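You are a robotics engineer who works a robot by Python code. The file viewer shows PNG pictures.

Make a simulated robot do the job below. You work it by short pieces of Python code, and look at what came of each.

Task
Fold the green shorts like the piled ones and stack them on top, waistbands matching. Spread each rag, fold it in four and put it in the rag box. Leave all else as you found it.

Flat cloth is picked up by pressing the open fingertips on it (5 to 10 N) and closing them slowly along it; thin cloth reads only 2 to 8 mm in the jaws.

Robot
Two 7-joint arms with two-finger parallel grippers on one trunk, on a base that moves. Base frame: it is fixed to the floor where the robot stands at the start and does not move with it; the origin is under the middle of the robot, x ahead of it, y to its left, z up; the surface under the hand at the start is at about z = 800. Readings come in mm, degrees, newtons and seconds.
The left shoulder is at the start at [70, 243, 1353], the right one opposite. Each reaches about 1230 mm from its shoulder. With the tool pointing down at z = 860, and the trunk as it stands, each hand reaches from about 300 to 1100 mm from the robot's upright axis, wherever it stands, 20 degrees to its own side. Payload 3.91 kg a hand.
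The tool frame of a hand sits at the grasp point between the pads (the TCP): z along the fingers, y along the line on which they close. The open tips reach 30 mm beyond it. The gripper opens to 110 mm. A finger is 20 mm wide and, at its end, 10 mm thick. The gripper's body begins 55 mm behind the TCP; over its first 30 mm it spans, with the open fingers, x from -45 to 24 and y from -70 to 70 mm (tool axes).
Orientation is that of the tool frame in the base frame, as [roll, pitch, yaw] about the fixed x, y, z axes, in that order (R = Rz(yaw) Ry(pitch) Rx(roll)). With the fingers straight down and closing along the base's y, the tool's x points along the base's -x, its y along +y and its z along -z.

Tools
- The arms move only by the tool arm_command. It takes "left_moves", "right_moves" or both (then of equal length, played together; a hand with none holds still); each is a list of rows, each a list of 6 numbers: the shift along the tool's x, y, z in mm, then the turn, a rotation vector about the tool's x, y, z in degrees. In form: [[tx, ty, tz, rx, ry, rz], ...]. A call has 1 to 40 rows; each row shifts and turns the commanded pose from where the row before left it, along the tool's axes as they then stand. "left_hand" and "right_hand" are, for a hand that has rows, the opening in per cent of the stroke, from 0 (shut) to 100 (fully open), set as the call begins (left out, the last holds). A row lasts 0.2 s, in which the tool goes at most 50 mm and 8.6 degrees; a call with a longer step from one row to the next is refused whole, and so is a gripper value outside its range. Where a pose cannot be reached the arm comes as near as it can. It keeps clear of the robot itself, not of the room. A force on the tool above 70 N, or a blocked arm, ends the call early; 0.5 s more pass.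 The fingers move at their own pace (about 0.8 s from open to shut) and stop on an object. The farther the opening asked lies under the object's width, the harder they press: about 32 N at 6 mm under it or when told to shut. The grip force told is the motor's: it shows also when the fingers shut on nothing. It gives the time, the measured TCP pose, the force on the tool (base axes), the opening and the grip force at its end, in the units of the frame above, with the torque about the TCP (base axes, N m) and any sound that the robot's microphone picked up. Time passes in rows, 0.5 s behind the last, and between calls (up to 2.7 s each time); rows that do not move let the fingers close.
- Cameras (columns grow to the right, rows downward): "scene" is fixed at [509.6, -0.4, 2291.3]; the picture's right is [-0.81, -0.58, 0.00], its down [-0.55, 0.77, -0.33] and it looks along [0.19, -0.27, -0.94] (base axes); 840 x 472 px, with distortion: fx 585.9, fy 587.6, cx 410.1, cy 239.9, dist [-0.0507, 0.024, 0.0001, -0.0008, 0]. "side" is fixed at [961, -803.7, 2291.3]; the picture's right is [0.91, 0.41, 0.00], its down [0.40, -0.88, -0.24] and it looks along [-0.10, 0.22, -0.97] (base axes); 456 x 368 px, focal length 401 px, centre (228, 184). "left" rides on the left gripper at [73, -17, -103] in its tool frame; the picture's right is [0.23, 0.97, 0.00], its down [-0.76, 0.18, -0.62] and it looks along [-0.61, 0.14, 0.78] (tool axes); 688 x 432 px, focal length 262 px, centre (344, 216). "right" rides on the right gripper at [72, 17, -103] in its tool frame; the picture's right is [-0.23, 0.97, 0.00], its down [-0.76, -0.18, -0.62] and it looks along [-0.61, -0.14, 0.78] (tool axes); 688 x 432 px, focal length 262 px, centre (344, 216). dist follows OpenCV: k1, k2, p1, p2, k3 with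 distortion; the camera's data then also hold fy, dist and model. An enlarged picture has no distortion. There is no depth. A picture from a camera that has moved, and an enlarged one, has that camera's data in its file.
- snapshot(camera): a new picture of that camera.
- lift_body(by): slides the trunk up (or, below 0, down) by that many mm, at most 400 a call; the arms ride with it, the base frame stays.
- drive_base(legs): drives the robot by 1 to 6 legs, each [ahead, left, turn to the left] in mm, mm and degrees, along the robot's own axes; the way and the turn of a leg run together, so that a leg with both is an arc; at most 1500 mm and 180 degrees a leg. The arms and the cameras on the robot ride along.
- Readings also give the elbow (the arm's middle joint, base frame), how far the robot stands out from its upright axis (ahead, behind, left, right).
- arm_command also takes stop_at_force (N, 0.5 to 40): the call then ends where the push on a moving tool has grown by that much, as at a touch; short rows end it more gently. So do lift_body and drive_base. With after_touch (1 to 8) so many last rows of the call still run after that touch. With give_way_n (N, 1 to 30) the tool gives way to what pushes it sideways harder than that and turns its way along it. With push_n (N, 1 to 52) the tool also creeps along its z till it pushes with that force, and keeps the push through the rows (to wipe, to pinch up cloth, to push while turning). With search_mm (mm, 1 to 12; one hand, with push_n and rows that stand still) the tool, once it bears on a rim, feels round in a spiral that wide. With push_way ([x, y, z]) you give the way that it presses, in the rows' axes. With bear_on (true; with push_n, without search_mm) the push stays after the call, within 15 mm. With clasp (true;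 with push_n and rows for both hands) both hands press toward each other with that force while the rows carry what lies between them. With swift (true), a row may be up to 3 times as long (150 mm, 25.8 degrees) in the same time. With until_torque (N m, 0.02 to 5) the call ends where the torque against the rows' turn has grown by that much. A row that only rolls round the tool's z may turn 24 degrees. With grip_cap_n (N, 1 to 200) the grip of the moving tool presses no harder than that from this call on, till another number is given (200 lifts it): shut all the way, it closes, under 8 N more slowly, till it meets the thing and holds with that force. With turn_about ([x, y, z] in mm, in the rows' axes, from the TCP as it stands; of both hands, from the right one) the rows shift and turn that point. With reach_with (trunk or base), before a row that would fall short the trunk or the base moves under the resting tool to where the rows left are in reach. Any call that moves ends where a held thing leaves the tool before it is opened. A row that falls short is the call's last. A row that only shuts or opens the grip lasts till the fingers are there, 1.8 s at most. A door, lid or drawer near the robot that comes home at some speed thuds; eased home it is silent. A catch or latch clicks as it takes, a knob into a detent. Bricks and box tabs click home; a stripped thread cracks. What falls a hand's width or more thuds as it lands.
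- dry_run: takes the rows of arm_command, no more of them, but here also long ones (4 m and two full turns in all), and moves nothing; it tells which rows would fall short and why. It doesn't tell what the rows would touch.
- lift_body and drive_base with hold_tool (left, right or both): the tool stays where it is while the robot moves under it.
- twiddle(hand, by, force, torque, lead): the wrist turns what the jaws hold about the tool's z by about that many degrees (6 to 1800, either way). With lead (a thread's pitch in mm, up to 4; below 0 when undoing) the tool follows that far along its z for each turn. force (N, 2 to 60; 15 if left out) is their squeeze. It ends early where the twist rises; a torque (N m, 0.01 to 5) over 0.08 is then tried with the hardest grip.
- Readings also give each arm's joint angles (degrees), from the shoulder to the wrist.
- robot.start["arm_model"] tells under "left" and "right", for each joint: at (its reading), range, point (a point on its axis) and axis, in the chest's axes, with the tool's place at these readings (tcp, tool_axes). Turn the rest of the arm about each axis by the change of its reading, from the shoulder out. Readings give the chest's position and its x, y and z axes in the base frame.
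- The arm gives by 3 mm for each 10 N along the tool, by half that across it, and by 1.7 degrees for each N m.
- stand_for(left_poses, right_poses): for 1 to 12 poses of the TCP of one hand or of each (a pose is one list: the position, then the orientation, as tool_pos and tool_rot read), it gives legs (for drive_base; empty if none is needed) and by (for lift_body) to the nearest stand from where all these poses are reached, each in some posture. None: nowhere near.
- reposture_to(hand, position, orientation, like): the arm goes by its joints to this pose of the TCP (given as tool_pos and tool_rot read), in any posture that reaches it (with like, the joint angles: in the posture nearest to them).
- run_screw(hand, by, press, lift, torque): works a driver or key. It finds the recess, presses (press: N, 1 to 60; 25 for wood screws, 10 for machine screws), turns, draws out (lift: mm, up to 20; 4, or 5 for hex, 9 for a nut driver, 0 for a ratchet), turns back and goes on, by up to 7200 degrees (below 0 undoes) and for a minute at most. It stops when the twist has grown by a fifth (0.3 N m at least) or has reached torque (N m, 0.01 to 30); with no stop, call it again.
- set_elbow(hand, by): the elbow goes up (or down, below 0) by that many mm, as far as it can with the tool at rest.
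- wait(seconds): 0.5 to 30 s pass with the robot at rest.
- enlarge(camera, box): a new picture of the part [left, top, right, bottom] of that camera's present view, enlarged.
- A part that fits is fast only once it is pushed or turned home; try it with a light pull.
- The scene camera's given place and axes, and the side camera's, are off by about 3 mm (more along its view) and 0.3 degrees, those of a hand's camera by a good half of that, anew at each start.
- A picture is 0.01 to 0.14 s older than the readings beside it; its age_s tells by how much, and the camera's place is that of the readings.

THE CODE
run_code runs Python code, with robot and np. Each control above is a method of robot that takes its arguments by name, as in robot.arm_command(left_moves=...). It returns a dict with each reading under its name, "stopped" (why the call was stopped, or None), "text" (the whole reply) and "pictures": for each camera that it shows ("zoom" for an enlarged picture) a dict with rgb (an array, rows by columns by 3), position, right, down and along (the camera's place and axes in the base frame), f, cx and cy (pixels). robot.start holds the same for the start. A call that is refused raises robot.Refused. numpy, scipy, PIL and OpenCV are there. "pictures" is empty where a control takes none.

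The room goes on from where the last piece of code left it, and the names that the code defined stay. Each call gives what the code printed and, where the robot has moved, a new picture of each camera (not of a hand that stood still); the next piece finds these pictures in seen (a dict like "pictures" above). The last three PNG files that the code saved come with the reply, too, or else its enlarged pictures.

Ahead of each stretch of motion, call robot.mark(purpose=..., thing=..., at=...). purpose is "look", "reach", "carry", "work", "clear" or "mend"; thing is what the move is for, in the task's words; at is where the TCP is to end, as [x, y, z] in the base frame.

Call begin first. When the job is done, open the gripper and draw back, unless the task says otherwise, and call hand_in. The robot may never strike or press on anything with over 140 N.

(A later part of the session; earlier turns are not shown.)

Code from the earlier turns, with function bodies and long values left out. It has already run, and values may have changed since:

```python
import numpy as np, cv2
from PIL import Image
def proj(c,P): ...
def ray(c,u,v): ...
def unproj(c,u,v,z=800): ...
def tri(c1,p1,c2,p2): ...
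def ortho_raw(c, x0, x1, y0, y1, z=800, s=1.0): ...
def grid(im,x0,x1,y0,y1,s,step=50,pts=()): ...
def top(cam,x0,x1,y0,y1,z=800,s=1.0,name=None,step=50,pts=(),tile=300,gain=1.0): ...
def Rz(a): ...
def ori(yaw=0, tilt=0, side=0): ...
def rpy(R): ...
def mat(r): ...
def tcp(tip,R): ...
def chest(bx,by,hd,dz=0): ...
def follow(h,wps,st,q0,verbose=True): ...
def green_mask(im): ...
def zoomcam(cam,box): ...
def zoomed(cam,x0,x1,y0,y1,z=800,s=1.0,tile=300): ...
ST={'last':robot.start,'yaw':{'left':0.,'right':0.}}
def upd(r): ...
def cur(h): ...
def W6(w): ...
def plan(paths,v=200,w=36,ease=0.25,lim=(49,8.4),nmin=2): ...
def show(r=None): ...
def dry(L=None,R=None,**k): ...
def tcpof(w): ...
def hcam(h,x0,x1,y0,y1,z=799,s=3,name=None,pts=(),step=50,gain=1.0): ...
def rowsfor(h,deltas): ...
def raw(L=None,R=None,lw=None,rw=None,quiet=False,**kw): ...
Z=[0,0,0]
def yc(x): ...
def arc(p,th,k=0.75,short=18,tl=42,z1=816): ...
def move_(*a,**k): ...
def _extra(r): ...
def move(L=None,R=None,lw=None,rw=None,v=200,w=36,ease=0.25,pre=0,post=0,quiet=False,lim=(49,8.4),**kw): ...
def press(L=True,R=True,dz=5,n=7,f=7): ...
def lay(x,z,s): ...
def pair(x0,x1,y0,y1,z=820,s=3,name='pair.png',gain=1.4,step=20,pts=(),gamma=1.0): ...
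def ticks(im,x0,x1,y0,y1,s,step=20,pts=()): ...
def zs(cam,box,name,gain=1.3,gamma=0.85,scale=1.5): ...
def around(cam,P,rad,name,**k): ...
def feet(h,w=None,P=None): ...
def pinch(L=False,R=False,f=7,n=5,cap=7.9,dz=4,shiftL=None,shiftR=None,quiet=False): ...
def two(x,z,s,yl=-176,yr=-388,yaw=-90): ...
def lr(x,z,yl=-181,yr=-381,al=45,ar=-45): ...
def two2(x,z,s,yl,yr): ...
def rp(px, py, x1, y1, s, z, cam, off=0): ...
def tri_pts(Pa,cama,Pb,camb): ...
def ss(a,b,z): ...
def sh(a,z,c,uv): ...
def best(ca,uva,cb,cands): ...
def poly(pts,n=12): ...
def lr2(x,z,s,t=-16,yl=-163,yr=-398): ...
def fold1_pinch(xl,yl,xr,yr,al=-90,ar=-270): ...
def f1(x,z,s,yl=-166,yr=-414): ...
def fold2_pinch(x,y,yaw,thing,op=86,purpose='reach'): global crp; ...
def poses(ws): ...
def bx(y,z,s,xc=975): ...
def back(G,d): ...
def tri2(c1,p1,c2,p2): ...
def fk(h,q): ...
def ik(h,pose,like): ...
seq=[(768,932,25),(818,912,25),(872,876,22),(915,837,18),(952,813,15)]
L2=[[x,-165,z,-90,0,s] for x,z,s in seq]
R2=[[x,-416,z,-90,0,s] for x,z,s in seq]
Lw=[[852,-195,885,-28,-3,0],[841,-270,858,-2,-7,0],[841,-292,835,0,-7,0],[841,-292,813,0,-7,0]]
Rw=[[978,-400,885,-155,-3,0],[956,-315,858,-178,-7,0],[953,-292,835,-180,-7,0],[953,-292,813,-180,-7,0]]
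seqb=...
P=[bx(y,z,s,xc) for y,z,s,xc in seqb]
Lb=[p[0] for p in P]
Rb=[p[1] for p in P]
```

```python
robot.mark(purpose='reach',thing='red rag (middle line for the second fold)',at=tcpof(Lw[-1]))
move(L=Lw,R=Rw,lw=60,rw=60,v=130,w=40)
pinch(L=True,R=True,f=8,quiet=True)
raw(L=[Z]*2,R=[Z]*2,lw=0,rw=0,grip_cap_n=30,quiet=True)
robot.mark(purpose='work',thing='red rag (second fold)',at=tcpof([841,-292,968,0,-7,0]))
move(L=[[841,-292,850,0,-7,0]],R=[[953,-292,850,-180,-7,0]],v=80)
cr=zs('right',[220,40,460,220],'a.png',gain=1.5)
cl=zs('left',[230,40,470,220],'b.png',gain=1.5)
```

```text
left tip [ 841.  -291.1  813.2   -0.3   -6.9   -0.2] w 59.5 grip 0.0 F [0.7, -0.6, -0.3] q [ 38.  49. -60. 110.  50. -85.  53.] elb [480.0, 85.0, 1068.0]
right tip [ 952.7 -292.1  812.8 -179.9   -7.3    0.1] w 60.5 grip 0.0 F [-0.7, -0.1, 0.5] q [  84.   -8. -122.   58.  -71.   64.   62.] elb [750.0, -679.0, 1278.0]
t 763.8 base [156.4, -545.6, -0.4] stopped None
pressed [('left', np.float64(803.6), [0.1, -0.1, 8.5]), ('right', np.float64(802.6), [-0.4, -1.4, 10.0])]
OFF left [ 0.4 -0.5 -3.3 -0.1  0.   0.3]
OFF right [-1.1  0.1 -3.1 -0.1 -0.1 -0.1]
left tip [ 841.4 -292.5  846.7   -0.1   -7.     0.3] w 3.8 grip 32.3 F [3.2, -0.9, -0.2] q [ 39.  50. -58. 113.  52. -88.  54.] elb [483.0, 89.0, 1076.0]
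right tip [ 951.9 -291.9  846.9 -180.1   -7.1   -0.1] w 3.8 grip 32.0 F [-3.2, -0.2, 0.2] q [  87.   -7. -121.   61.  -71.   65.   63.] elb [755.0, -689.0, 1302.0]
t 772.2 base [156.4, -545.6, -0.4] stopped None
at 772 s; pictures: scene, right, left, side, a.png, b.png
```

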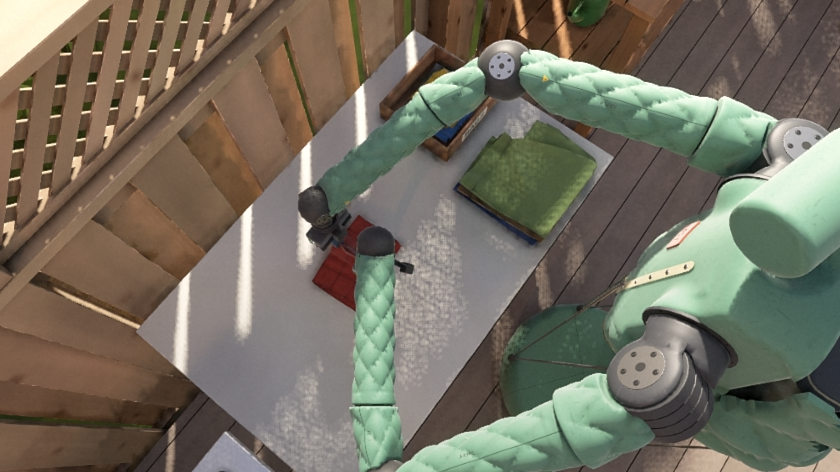

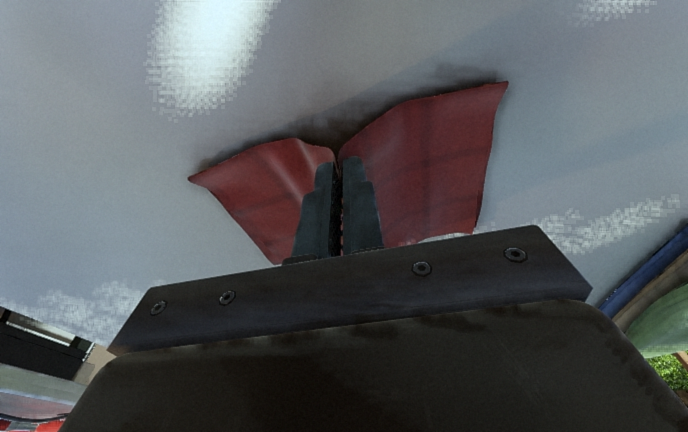

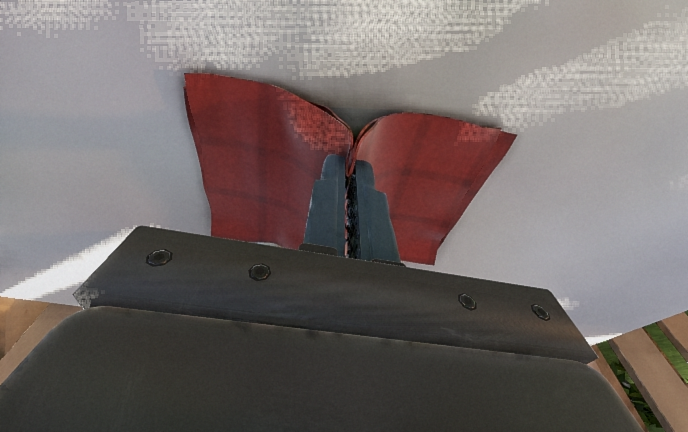

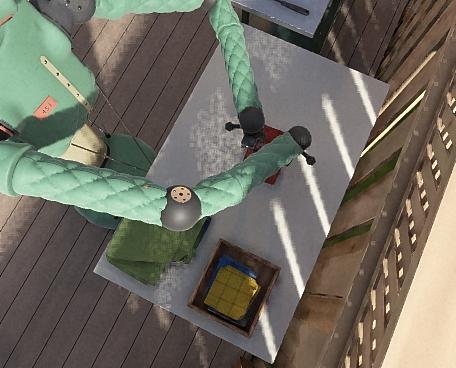

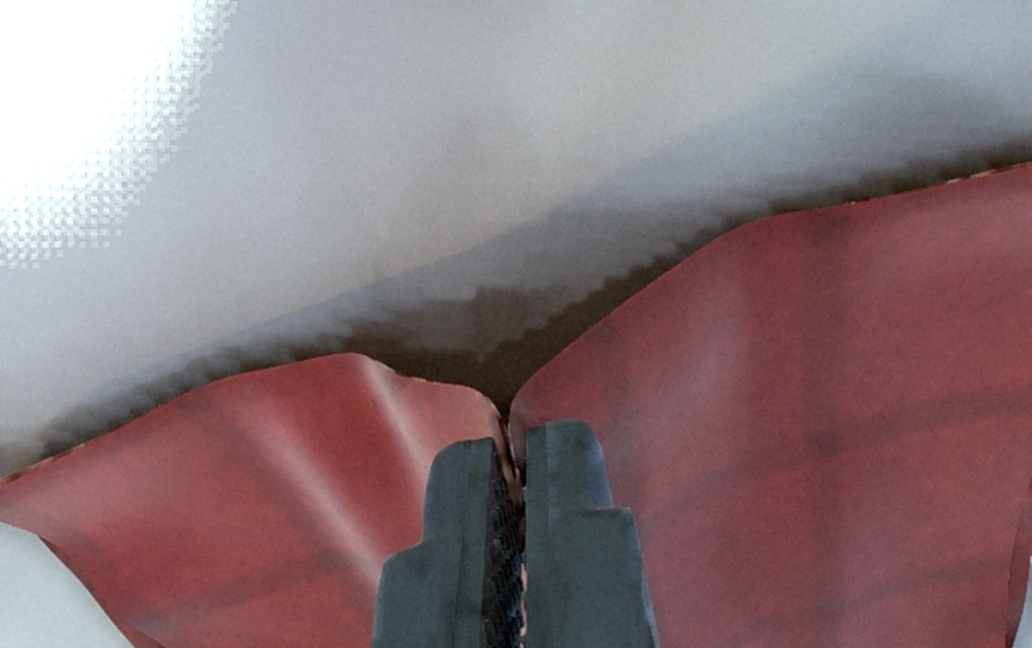

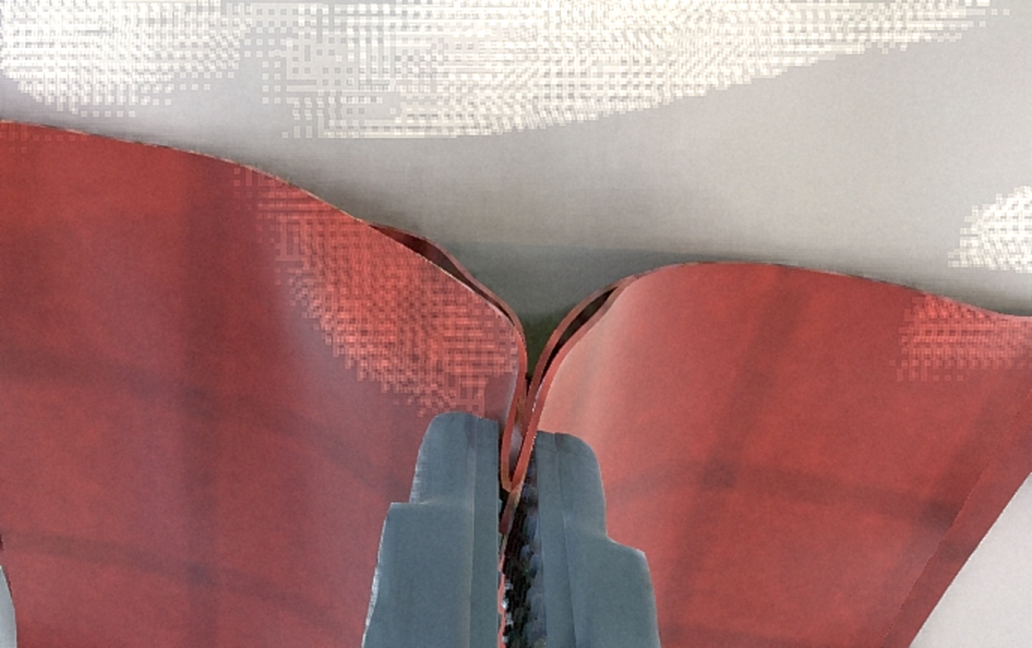

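```python
move(L=[[842,-292,910,0,-7,0],[848,-312,975,-0.5,-7,0]],R=[[951.5,-292,910,-180,-7,0],[957.5,-313,975,-180.5,-7,0]],v=110)
cr=zs('right',[220,20,460,220],'a.png',gain=1.5)
cl=zs('left',[230,20,470,220],'b.png',gain=1.5)
for p in Rb: p[0]-=2.5
dry(L=Lb,R=Rb)
# height of the yellow rag from the two fixed cameras (earlier rectified pair at z=835)
print(ss((904,-890),(913,-894),835),ss((1040,-905),(1043,-899),835),ss((1056,-875),(1057,-868),835),ss((907,-754),(916,-758),835))
```

```text
left tip [ 847.7 -311.8  974.5   -0.3   -6.7    0. ] w 3.8 grip 31.6 F [1.8, -0.9, -0.6] q [ 47.  49. -55. 118.  60. -98.  57.] elb [523.0, 83.9, 1111.0]
right tip [ 957.3 -312.8  975.8 -180.4   -6.9   -0.1] w 3.8 grip 32.0 F [-1.7, -0.4, -0.1] q [  96.   -2. -116.   70.  -68.   70.   66.] elb [763.0, -733.0, 1389.0]
t 773.9 base [156.4, -545.6, -0.4] stopped None
27 every row is in reach
(array([ 910. , -896.2,  822.3]), 5.9) (array([1040.2, -899.9,  841. ]), 5.5) (array([1054.5, -868.6,  843.9]), 4.3) (array([ 913. , -759. ,  822.4]), 5.9)
at 775 s; pictures: scene, right, left, side, a.png, b.png
```

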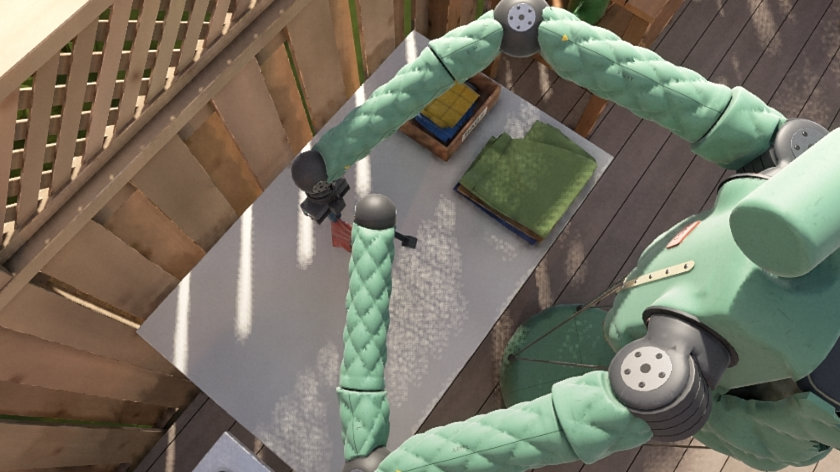

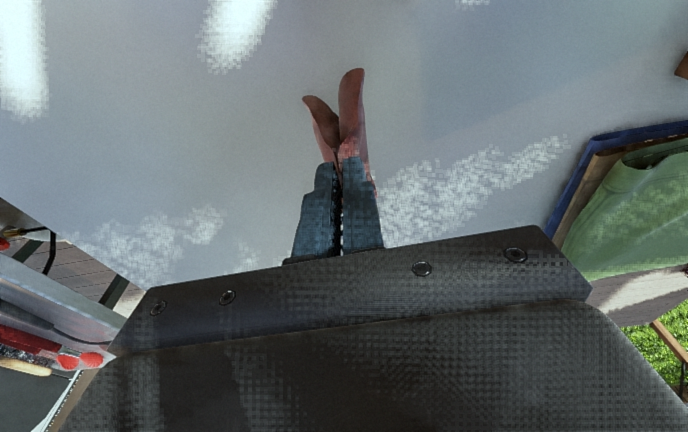

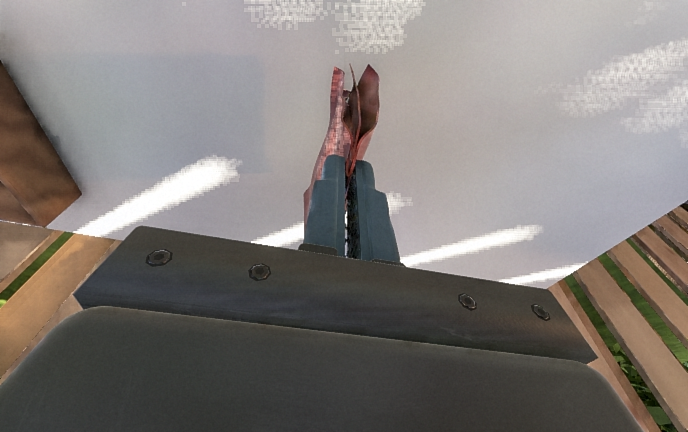

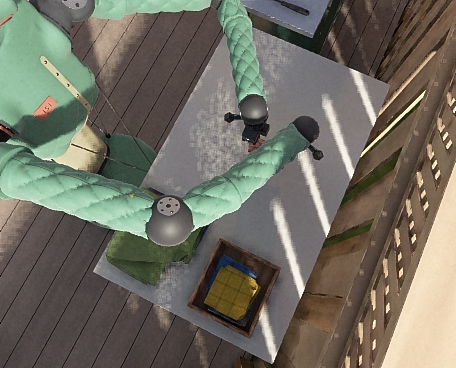

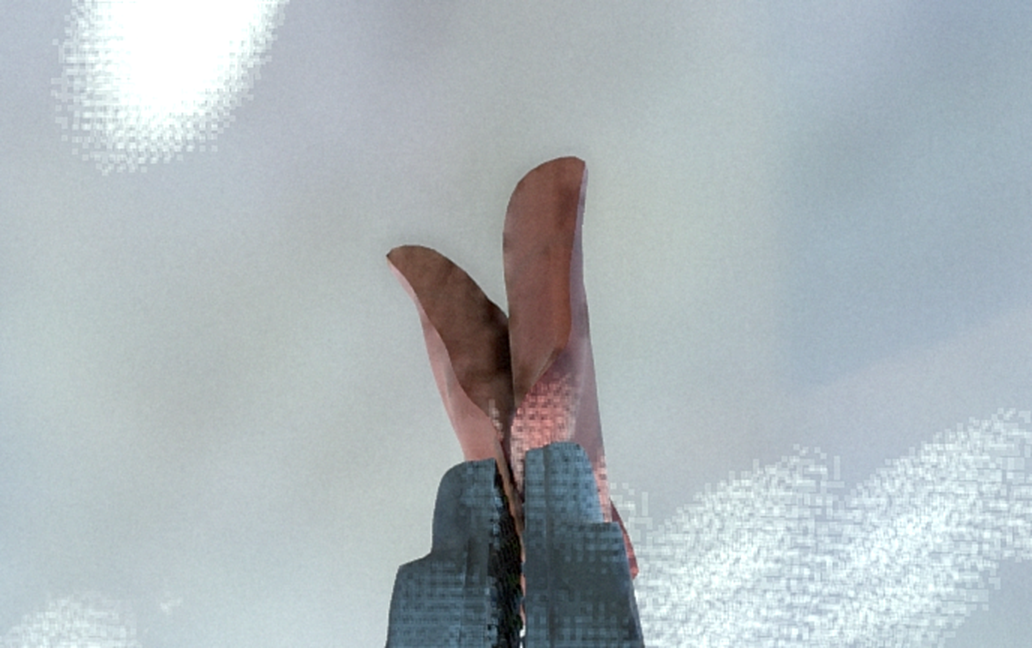

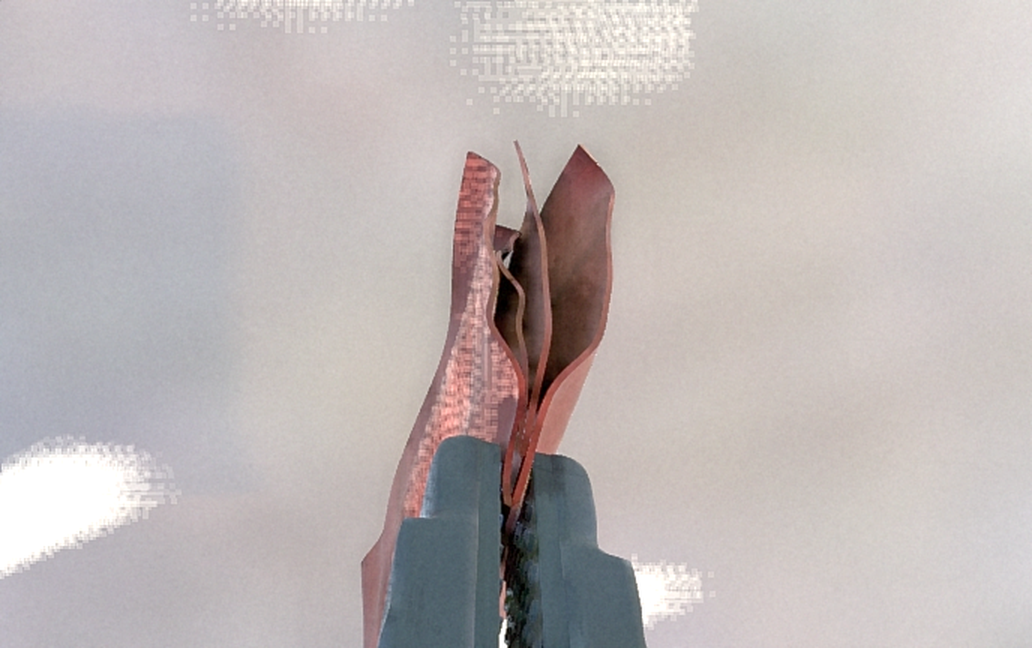

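```python
robot.mark(purpose='carry',thing='folded red rag to the rag box',at=tcpof(Lb[-1]))
move(L=Lb[:4],R=Rb[:4],v=190,quiet=True)
move(L=Lb[4:],R=Rb[4:],v=110)
cr=zs('right',[120,20,560,260],'a.png',gain=1.5)
cl=zs('left',[130,20,570,260],'b.png',gain=1.5)
pair(850,1130,-960,-650,z=842,s=2.5,gain=1.5,name='box.png')
```

```text
OFF left [ 0.4  0.1 -4.1  0.1  0.  -0.4]
left tip [ 934.  -767.9  859.9   -1.8   -6.8    5.8] w 3.8 grip 31.8 F [1.9, -1.3, -0.4] q [ 59.   6. -77.  80.  53. -85.  68.] elb [696.0, -283.0, 1080.0]
right tip [1043.4 -771.3  859.4 -181.5   -7.    -6.2] w 3.8 grip 31.6 F [-2.0, -0.4, 0.1] q [  88.   29. -117.   74.  -84.   72.   45.] elb [710.0, -1024.0, 1314.0]
t 783.3 base [156.4, -545.6, -0.4] stopped None
at 783 s; pictures: scene, right, left, side, a.png, b.png, box.png
```

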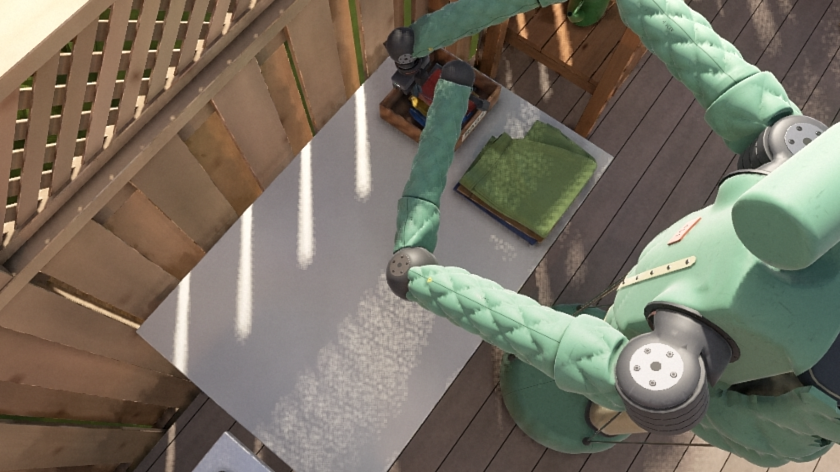

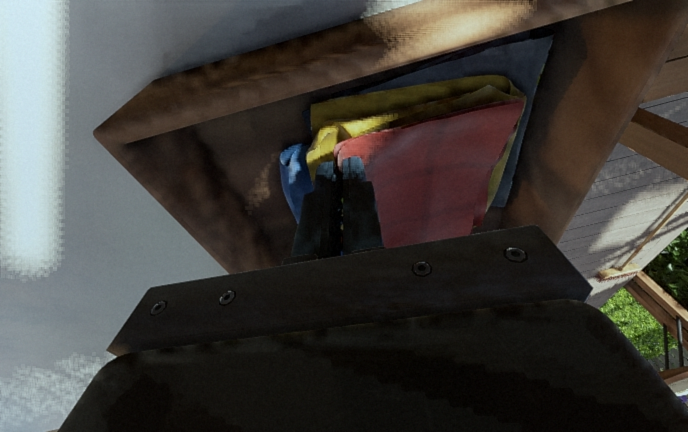

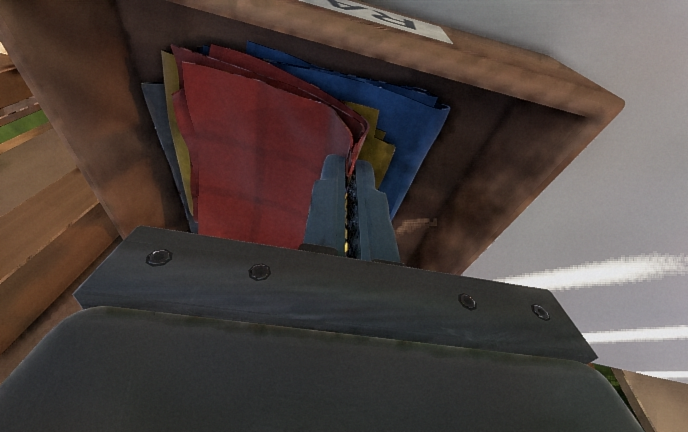

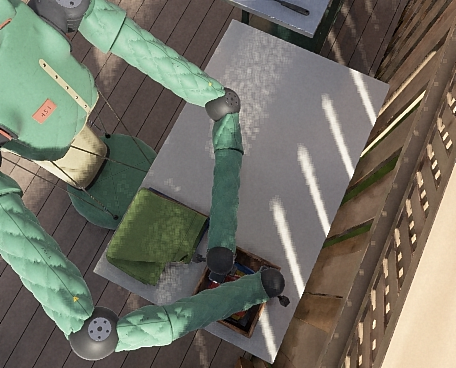

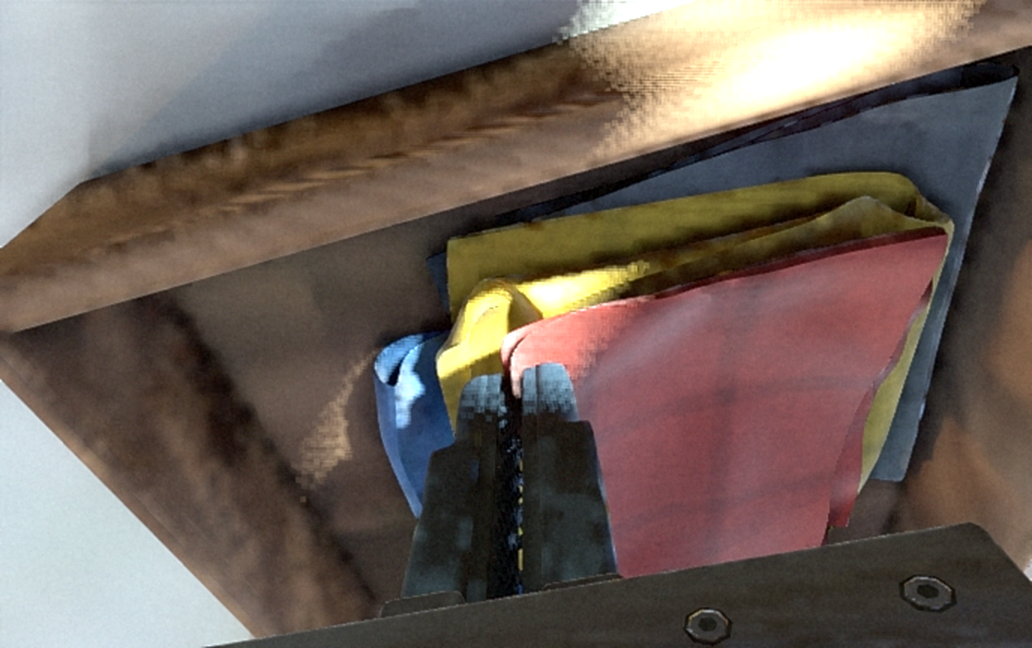

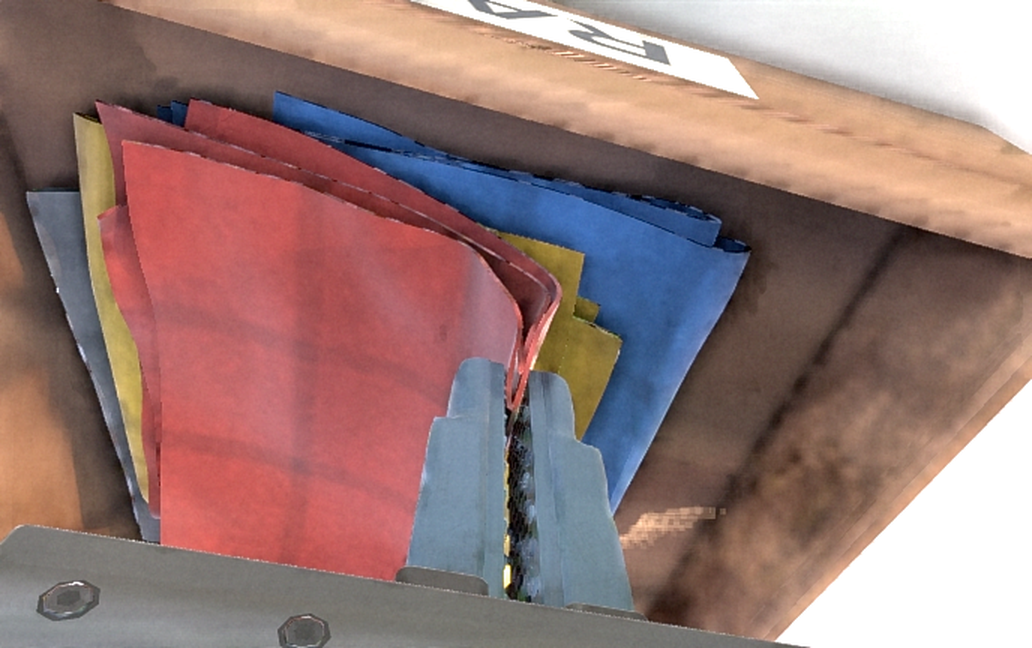

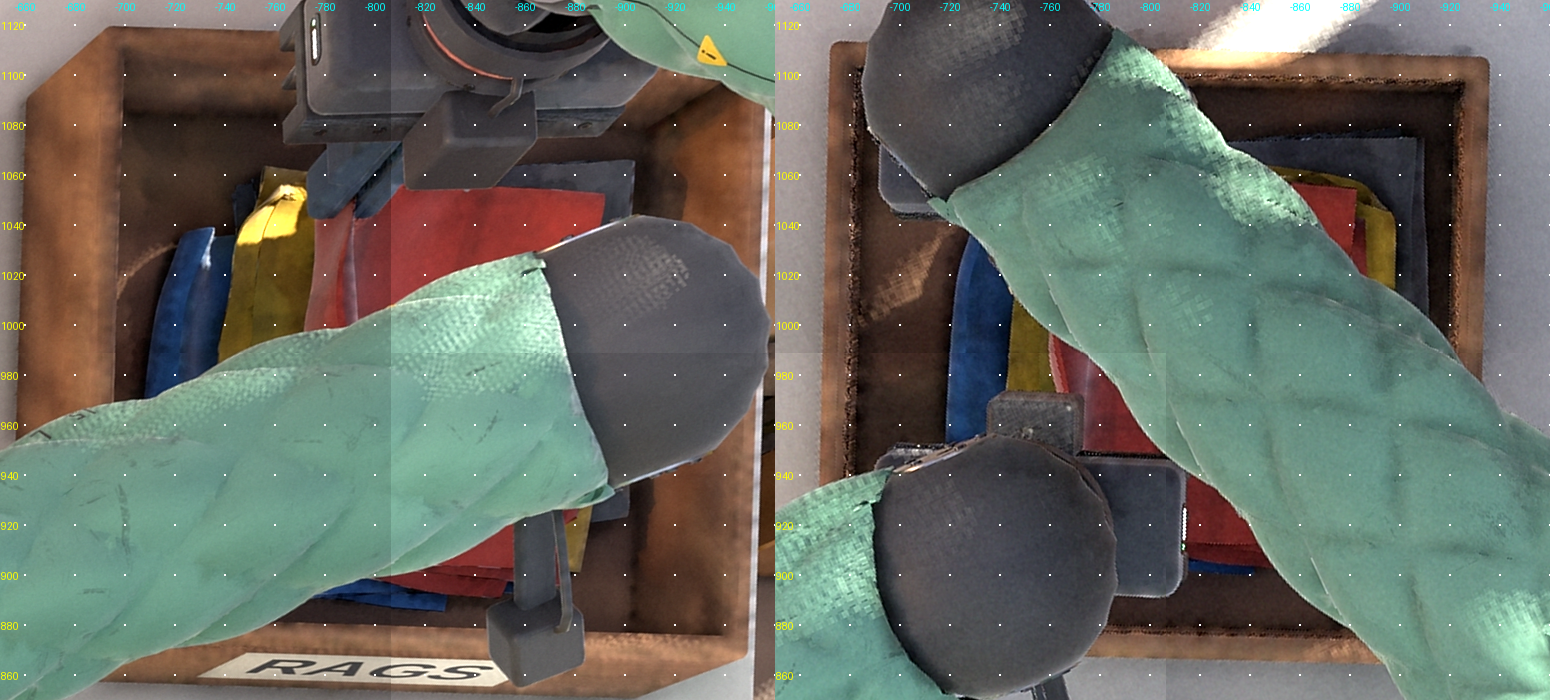

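```python
robot.mark(purpose='clear',thing='red rag in the rag box',at=[760,-250,1090])
raw(L=[[0,3,-4],[0,5,-3],[0,6,0],[0,6,2]],R=[[0,3,-2],[0,5,-1],[0,6,0],[0,6,2]],lw=25,rw=25,quiet=True)
Lw=[[934,-743,885,-1.6,-7,4],[928,-730,950,-1.6,-7,0]]
Rw=[[1043,-746,885,-181.6,-7,-4],[1044,-745,950,-181.6,-7,0]]
move(L=Lw,R=Rw,v=130)
cr=zs('right',[200,40,560,260],'a.png',gain=1.5)
cl=zs('left',[130,20,490,240],'b.png',gain=1.5)
```

```text
left tip [ 928.6 -730.1  950.4   -1.4   -7.    -0.1] w 25.0 grip 0.1 F [0.6, -1.0, -0.3] q [ 64.   9. -76.  87.  56. -96.  72.] elb [718.0, -259.0, 1125.0]
right tip [1044.  -745.2  950.7 -181.6   -7.1   -0.4] w 24.6 grip 0.0 F [-0.8, 0.0, 0.1] q [  92.   32. -113.   79.  -79.   74.   45.] elb [700.0, -1045.0, 1355.9]
t 786.6 base [156.4, -545.6, -0.4] stopped None
at 787 s; pictures: scene, right, left, side, a.png, b.png
```

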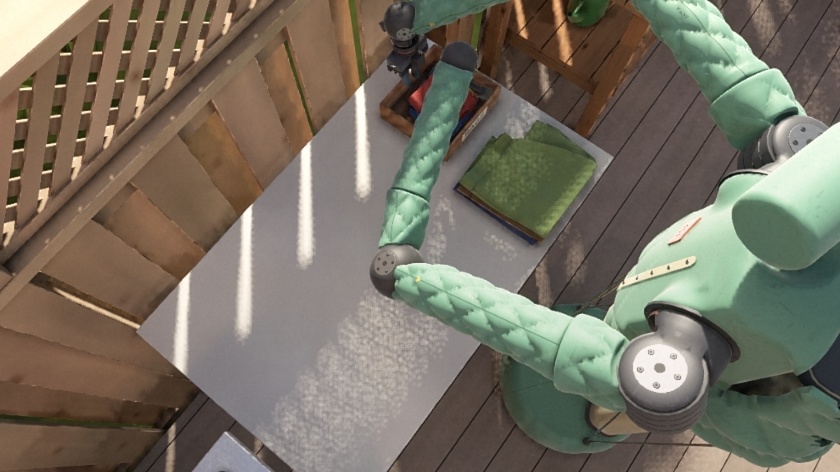

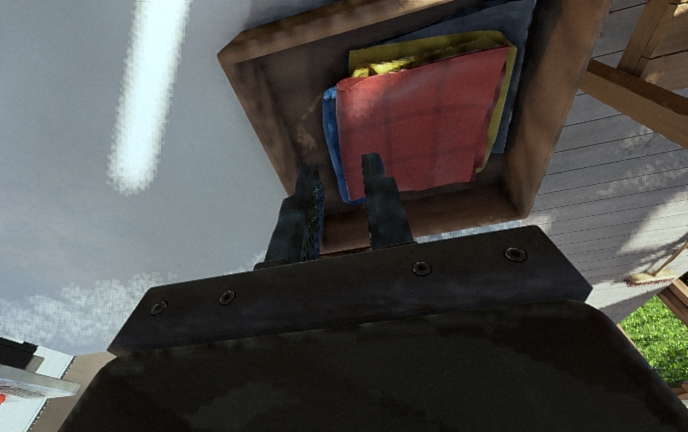

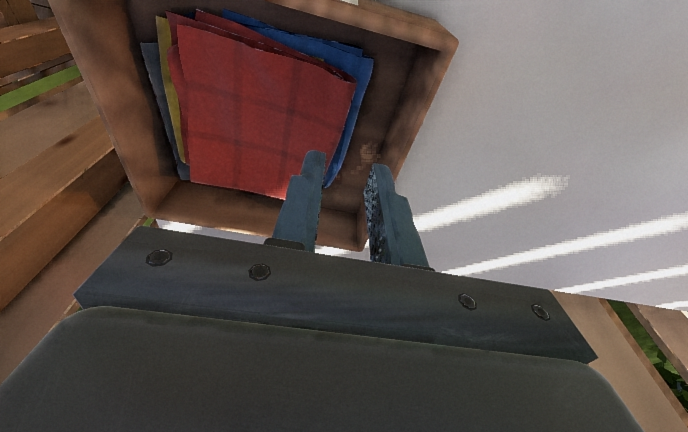

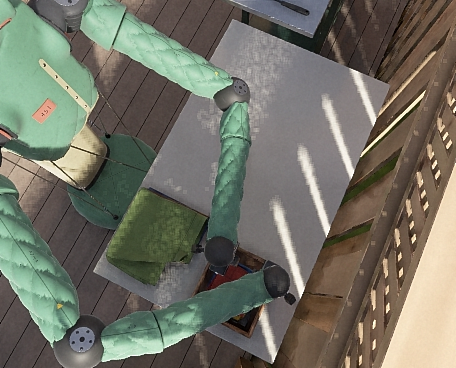

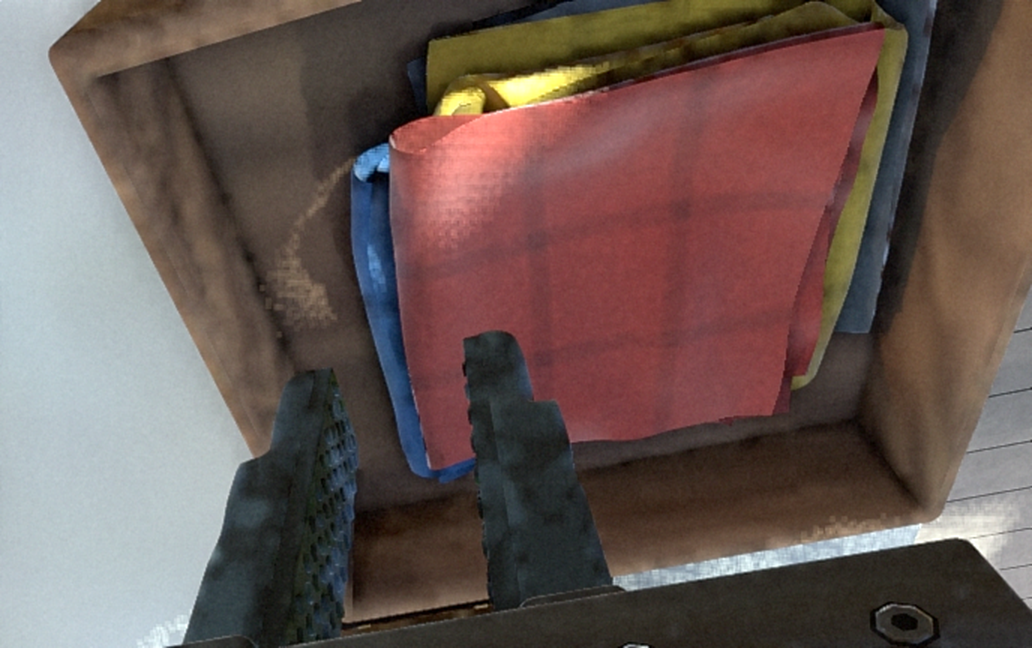

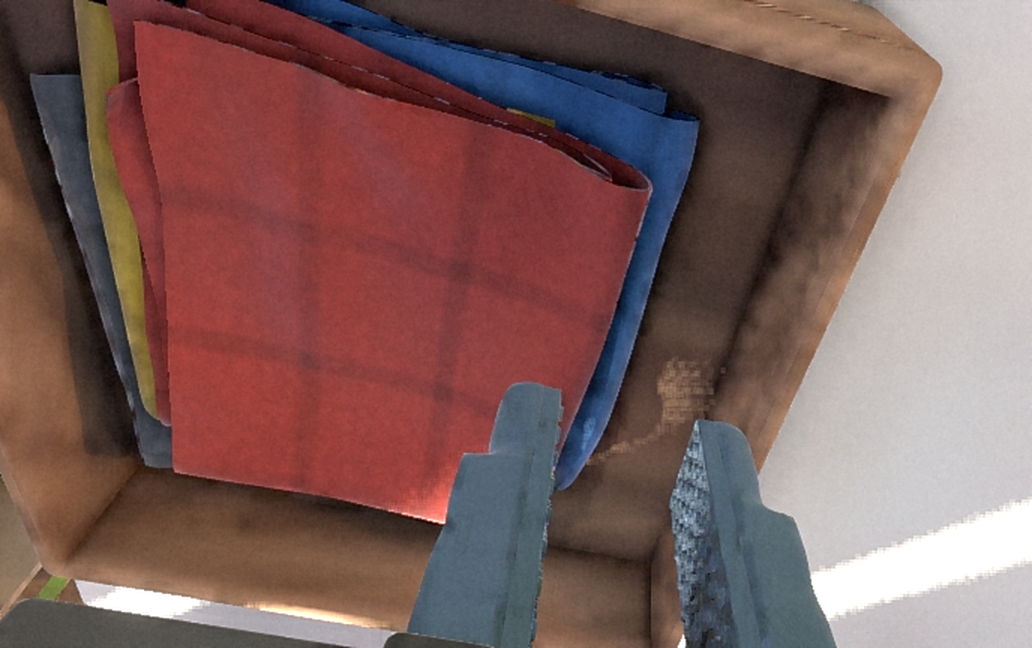

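```python
Lw=[[890,-600,1030,-2,-3,0],[740,-260,1080,0,0,0]]
Rw=[[1000,-850,1040,-190,-4,0],[760,-1100,1080,-235,0,0]]
dry(L=Lw,R=Rw)
q=np.array(ST['last']['right_joint angles'])
for p in Rw: q=ik('right',p,q); print(q.round(0),fk('right',q)[2][3].round(0))
```

```text
15 every row is in reach
[  99.   44. -113.   89.  -80.   76.   51.] [  633. -1144.  1400.]
[ 104.   84. -111.  115.  -92.   83.   86.] [  316. -1322.  1362.]
at 787 s; pictures: scene, side
```

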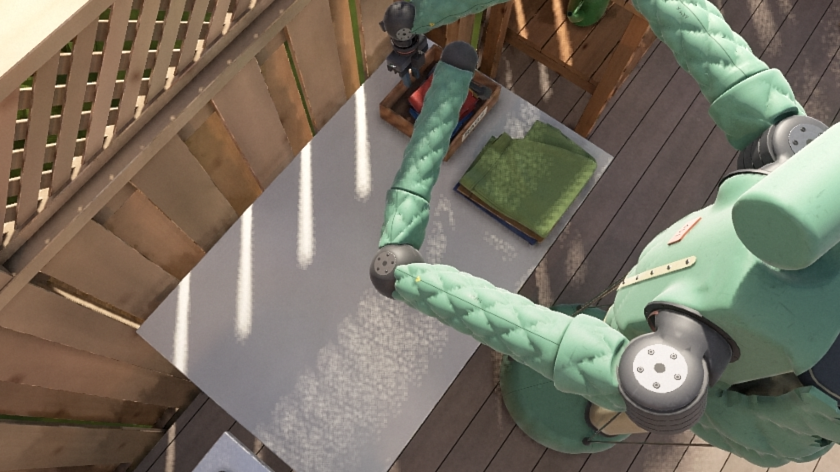

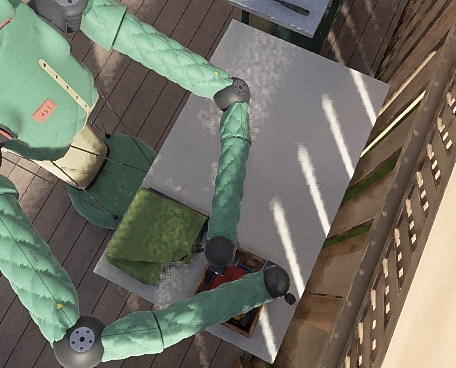

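```python
Rw=[[1000,-850,1040,-190,-4,0],[810,-1020,1080,-230,0,0]]
move(L=Lw,R=Rw,v=200)
pair(850,1130,-960,-650,z=845,s=2.6,gain=1.5,name='box.png')
pair(480,860,-980,-580,z=840,s=2,gain=1.3,name='pile.png')
cr=around('right',[[660,-770,830]],200,'a.png',gain=1.4)
```

```text
left tip [ 741.2 -259.2 1080.1   -0.4    0.1    0.1] w 25.0 grip 0.1 F [0.6, -1.2, -0.2] q [ 61.  64. -64. 130.  80. -98.  63.] elb [475.0, 168.0, 1242.0]
right tip [  807.7 -1019.7  1078.5  -229.9    -0.2     0.5] w 24.6 grip 0.0 F [-0.9, -0.2, 0.5] q [ 108.   75. -117.  115.  -90.   79.   89.] elb [392.0, -1300.0, 1396.0]
t 790.7 base [156.4, -545.6, -0.4] stopped None
at 791 s; pictures: scene, right, left, side, box.png, pile.png, a.png
```

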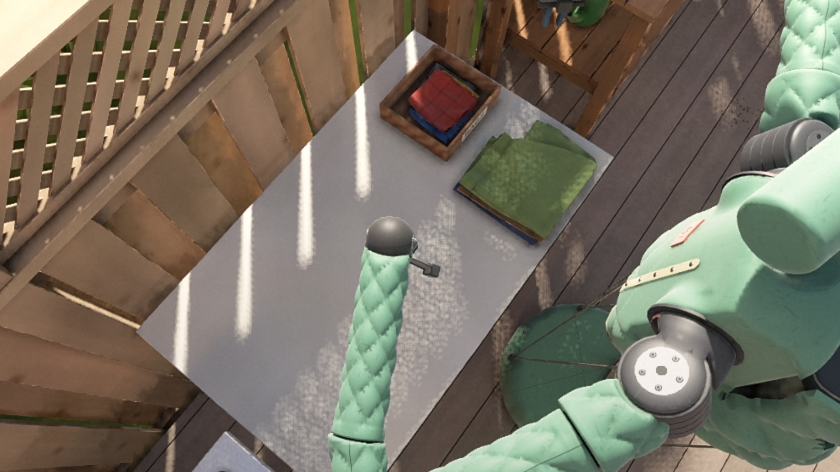

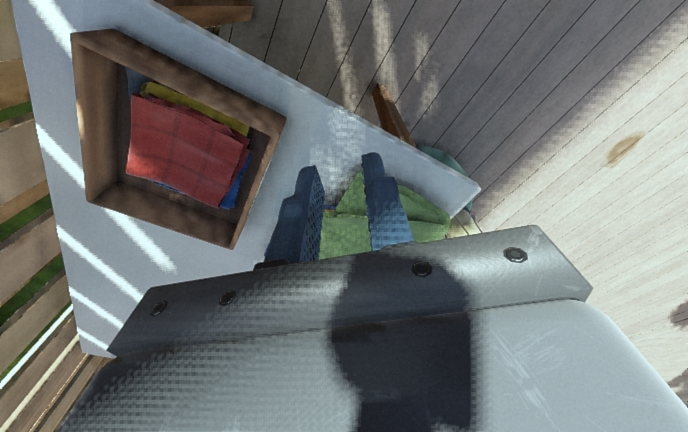

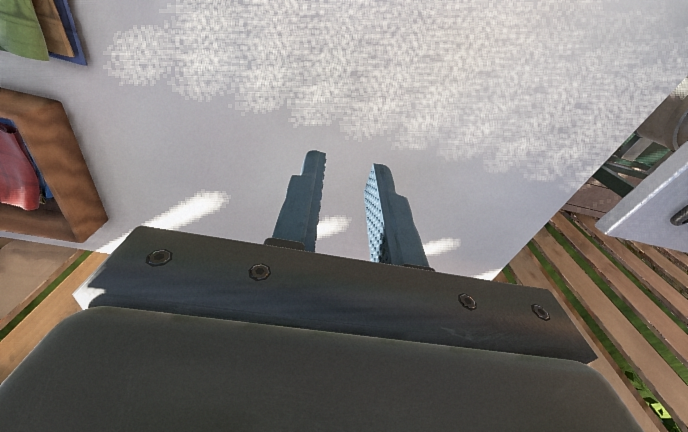

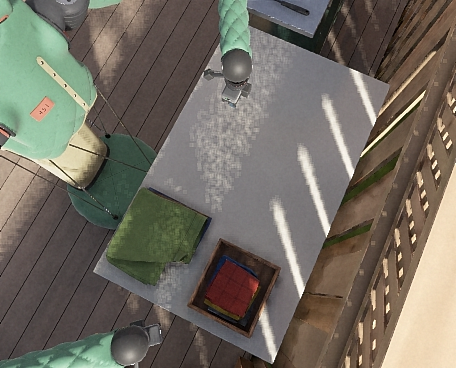

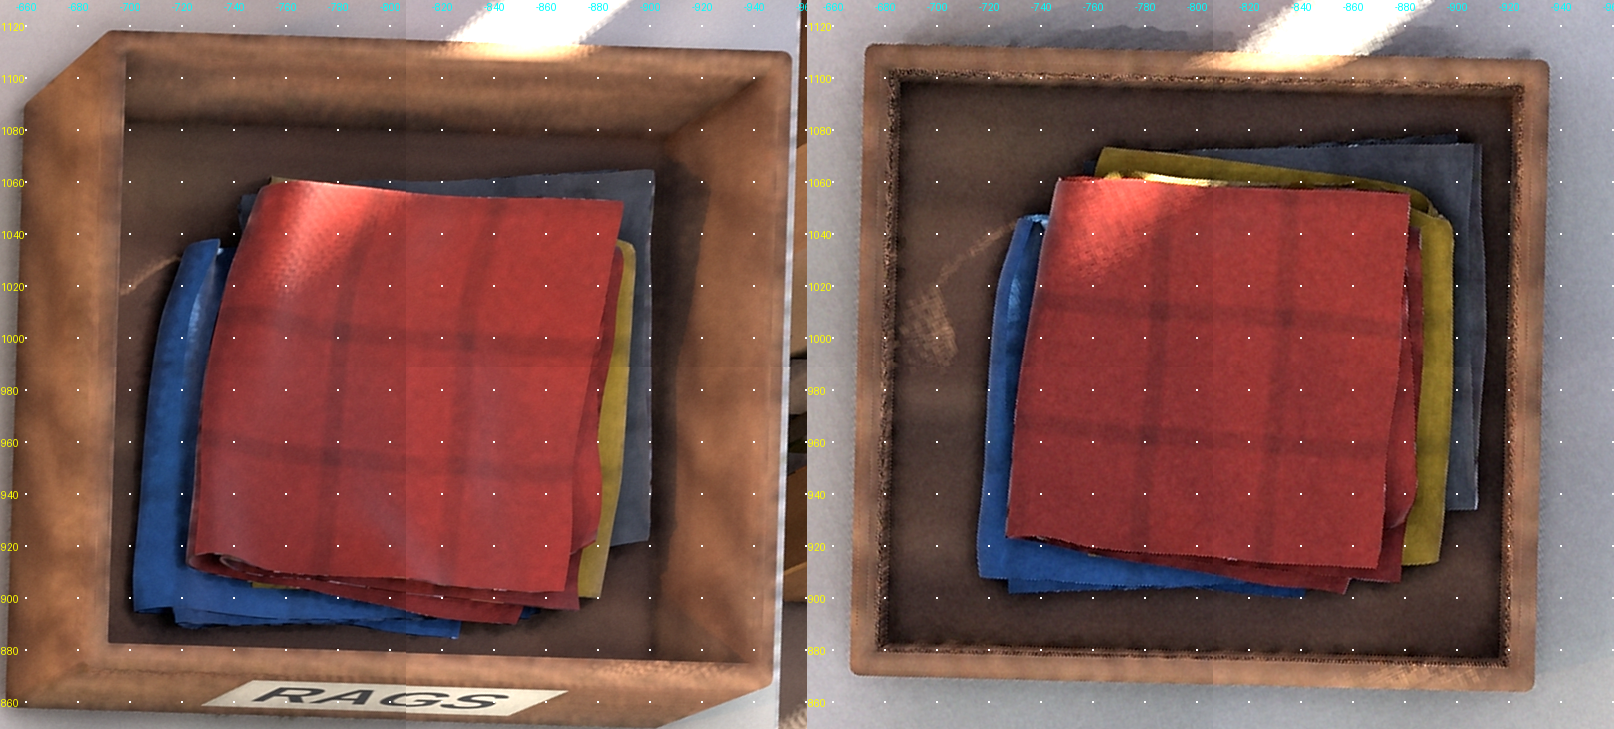

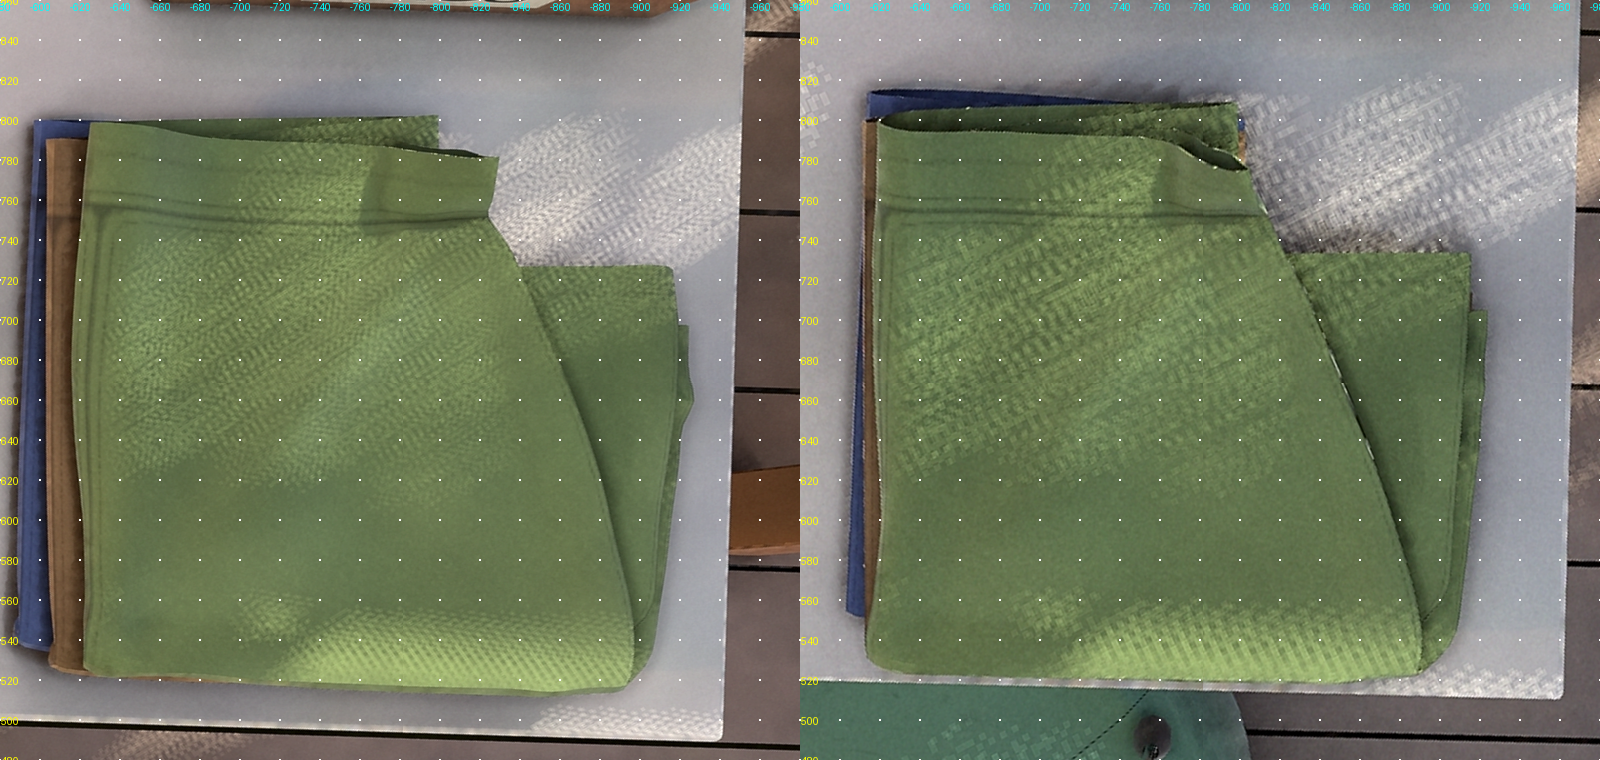

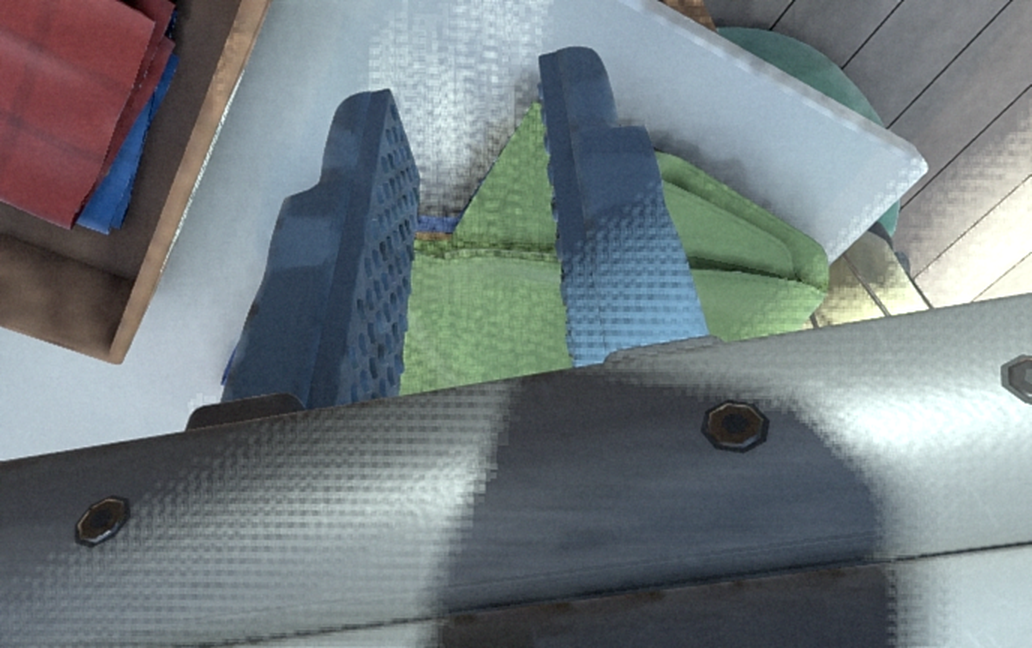

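```python
ims=[]
for cam in ('scene','side'):
    a=robot.start['pictures'][cam]['rgb']; b=robot.snapshot(camera=cam)['pictures'][cam]['rgb']
    Image.fromarray(np.hstack([a,b])).save(f'cmp_{cam}.png')
ims=[]
for cam in ('scene','side'):
    im,_=ortho_raw(robot.start['pictures'][cam],480,1130,-980,-560,825,1.6)
    ims.append(np.array(ticks(np.clip(im*1.4,0,255).astype('u1'),480,1130,-980,-560,1.6,50,())))
Image.fromarray(np.hstack(ims)).save('start_pile.png')
```

```text
at 791 s; pictures: cmp_scene.png, cmp_side.png, start_pile.png
```

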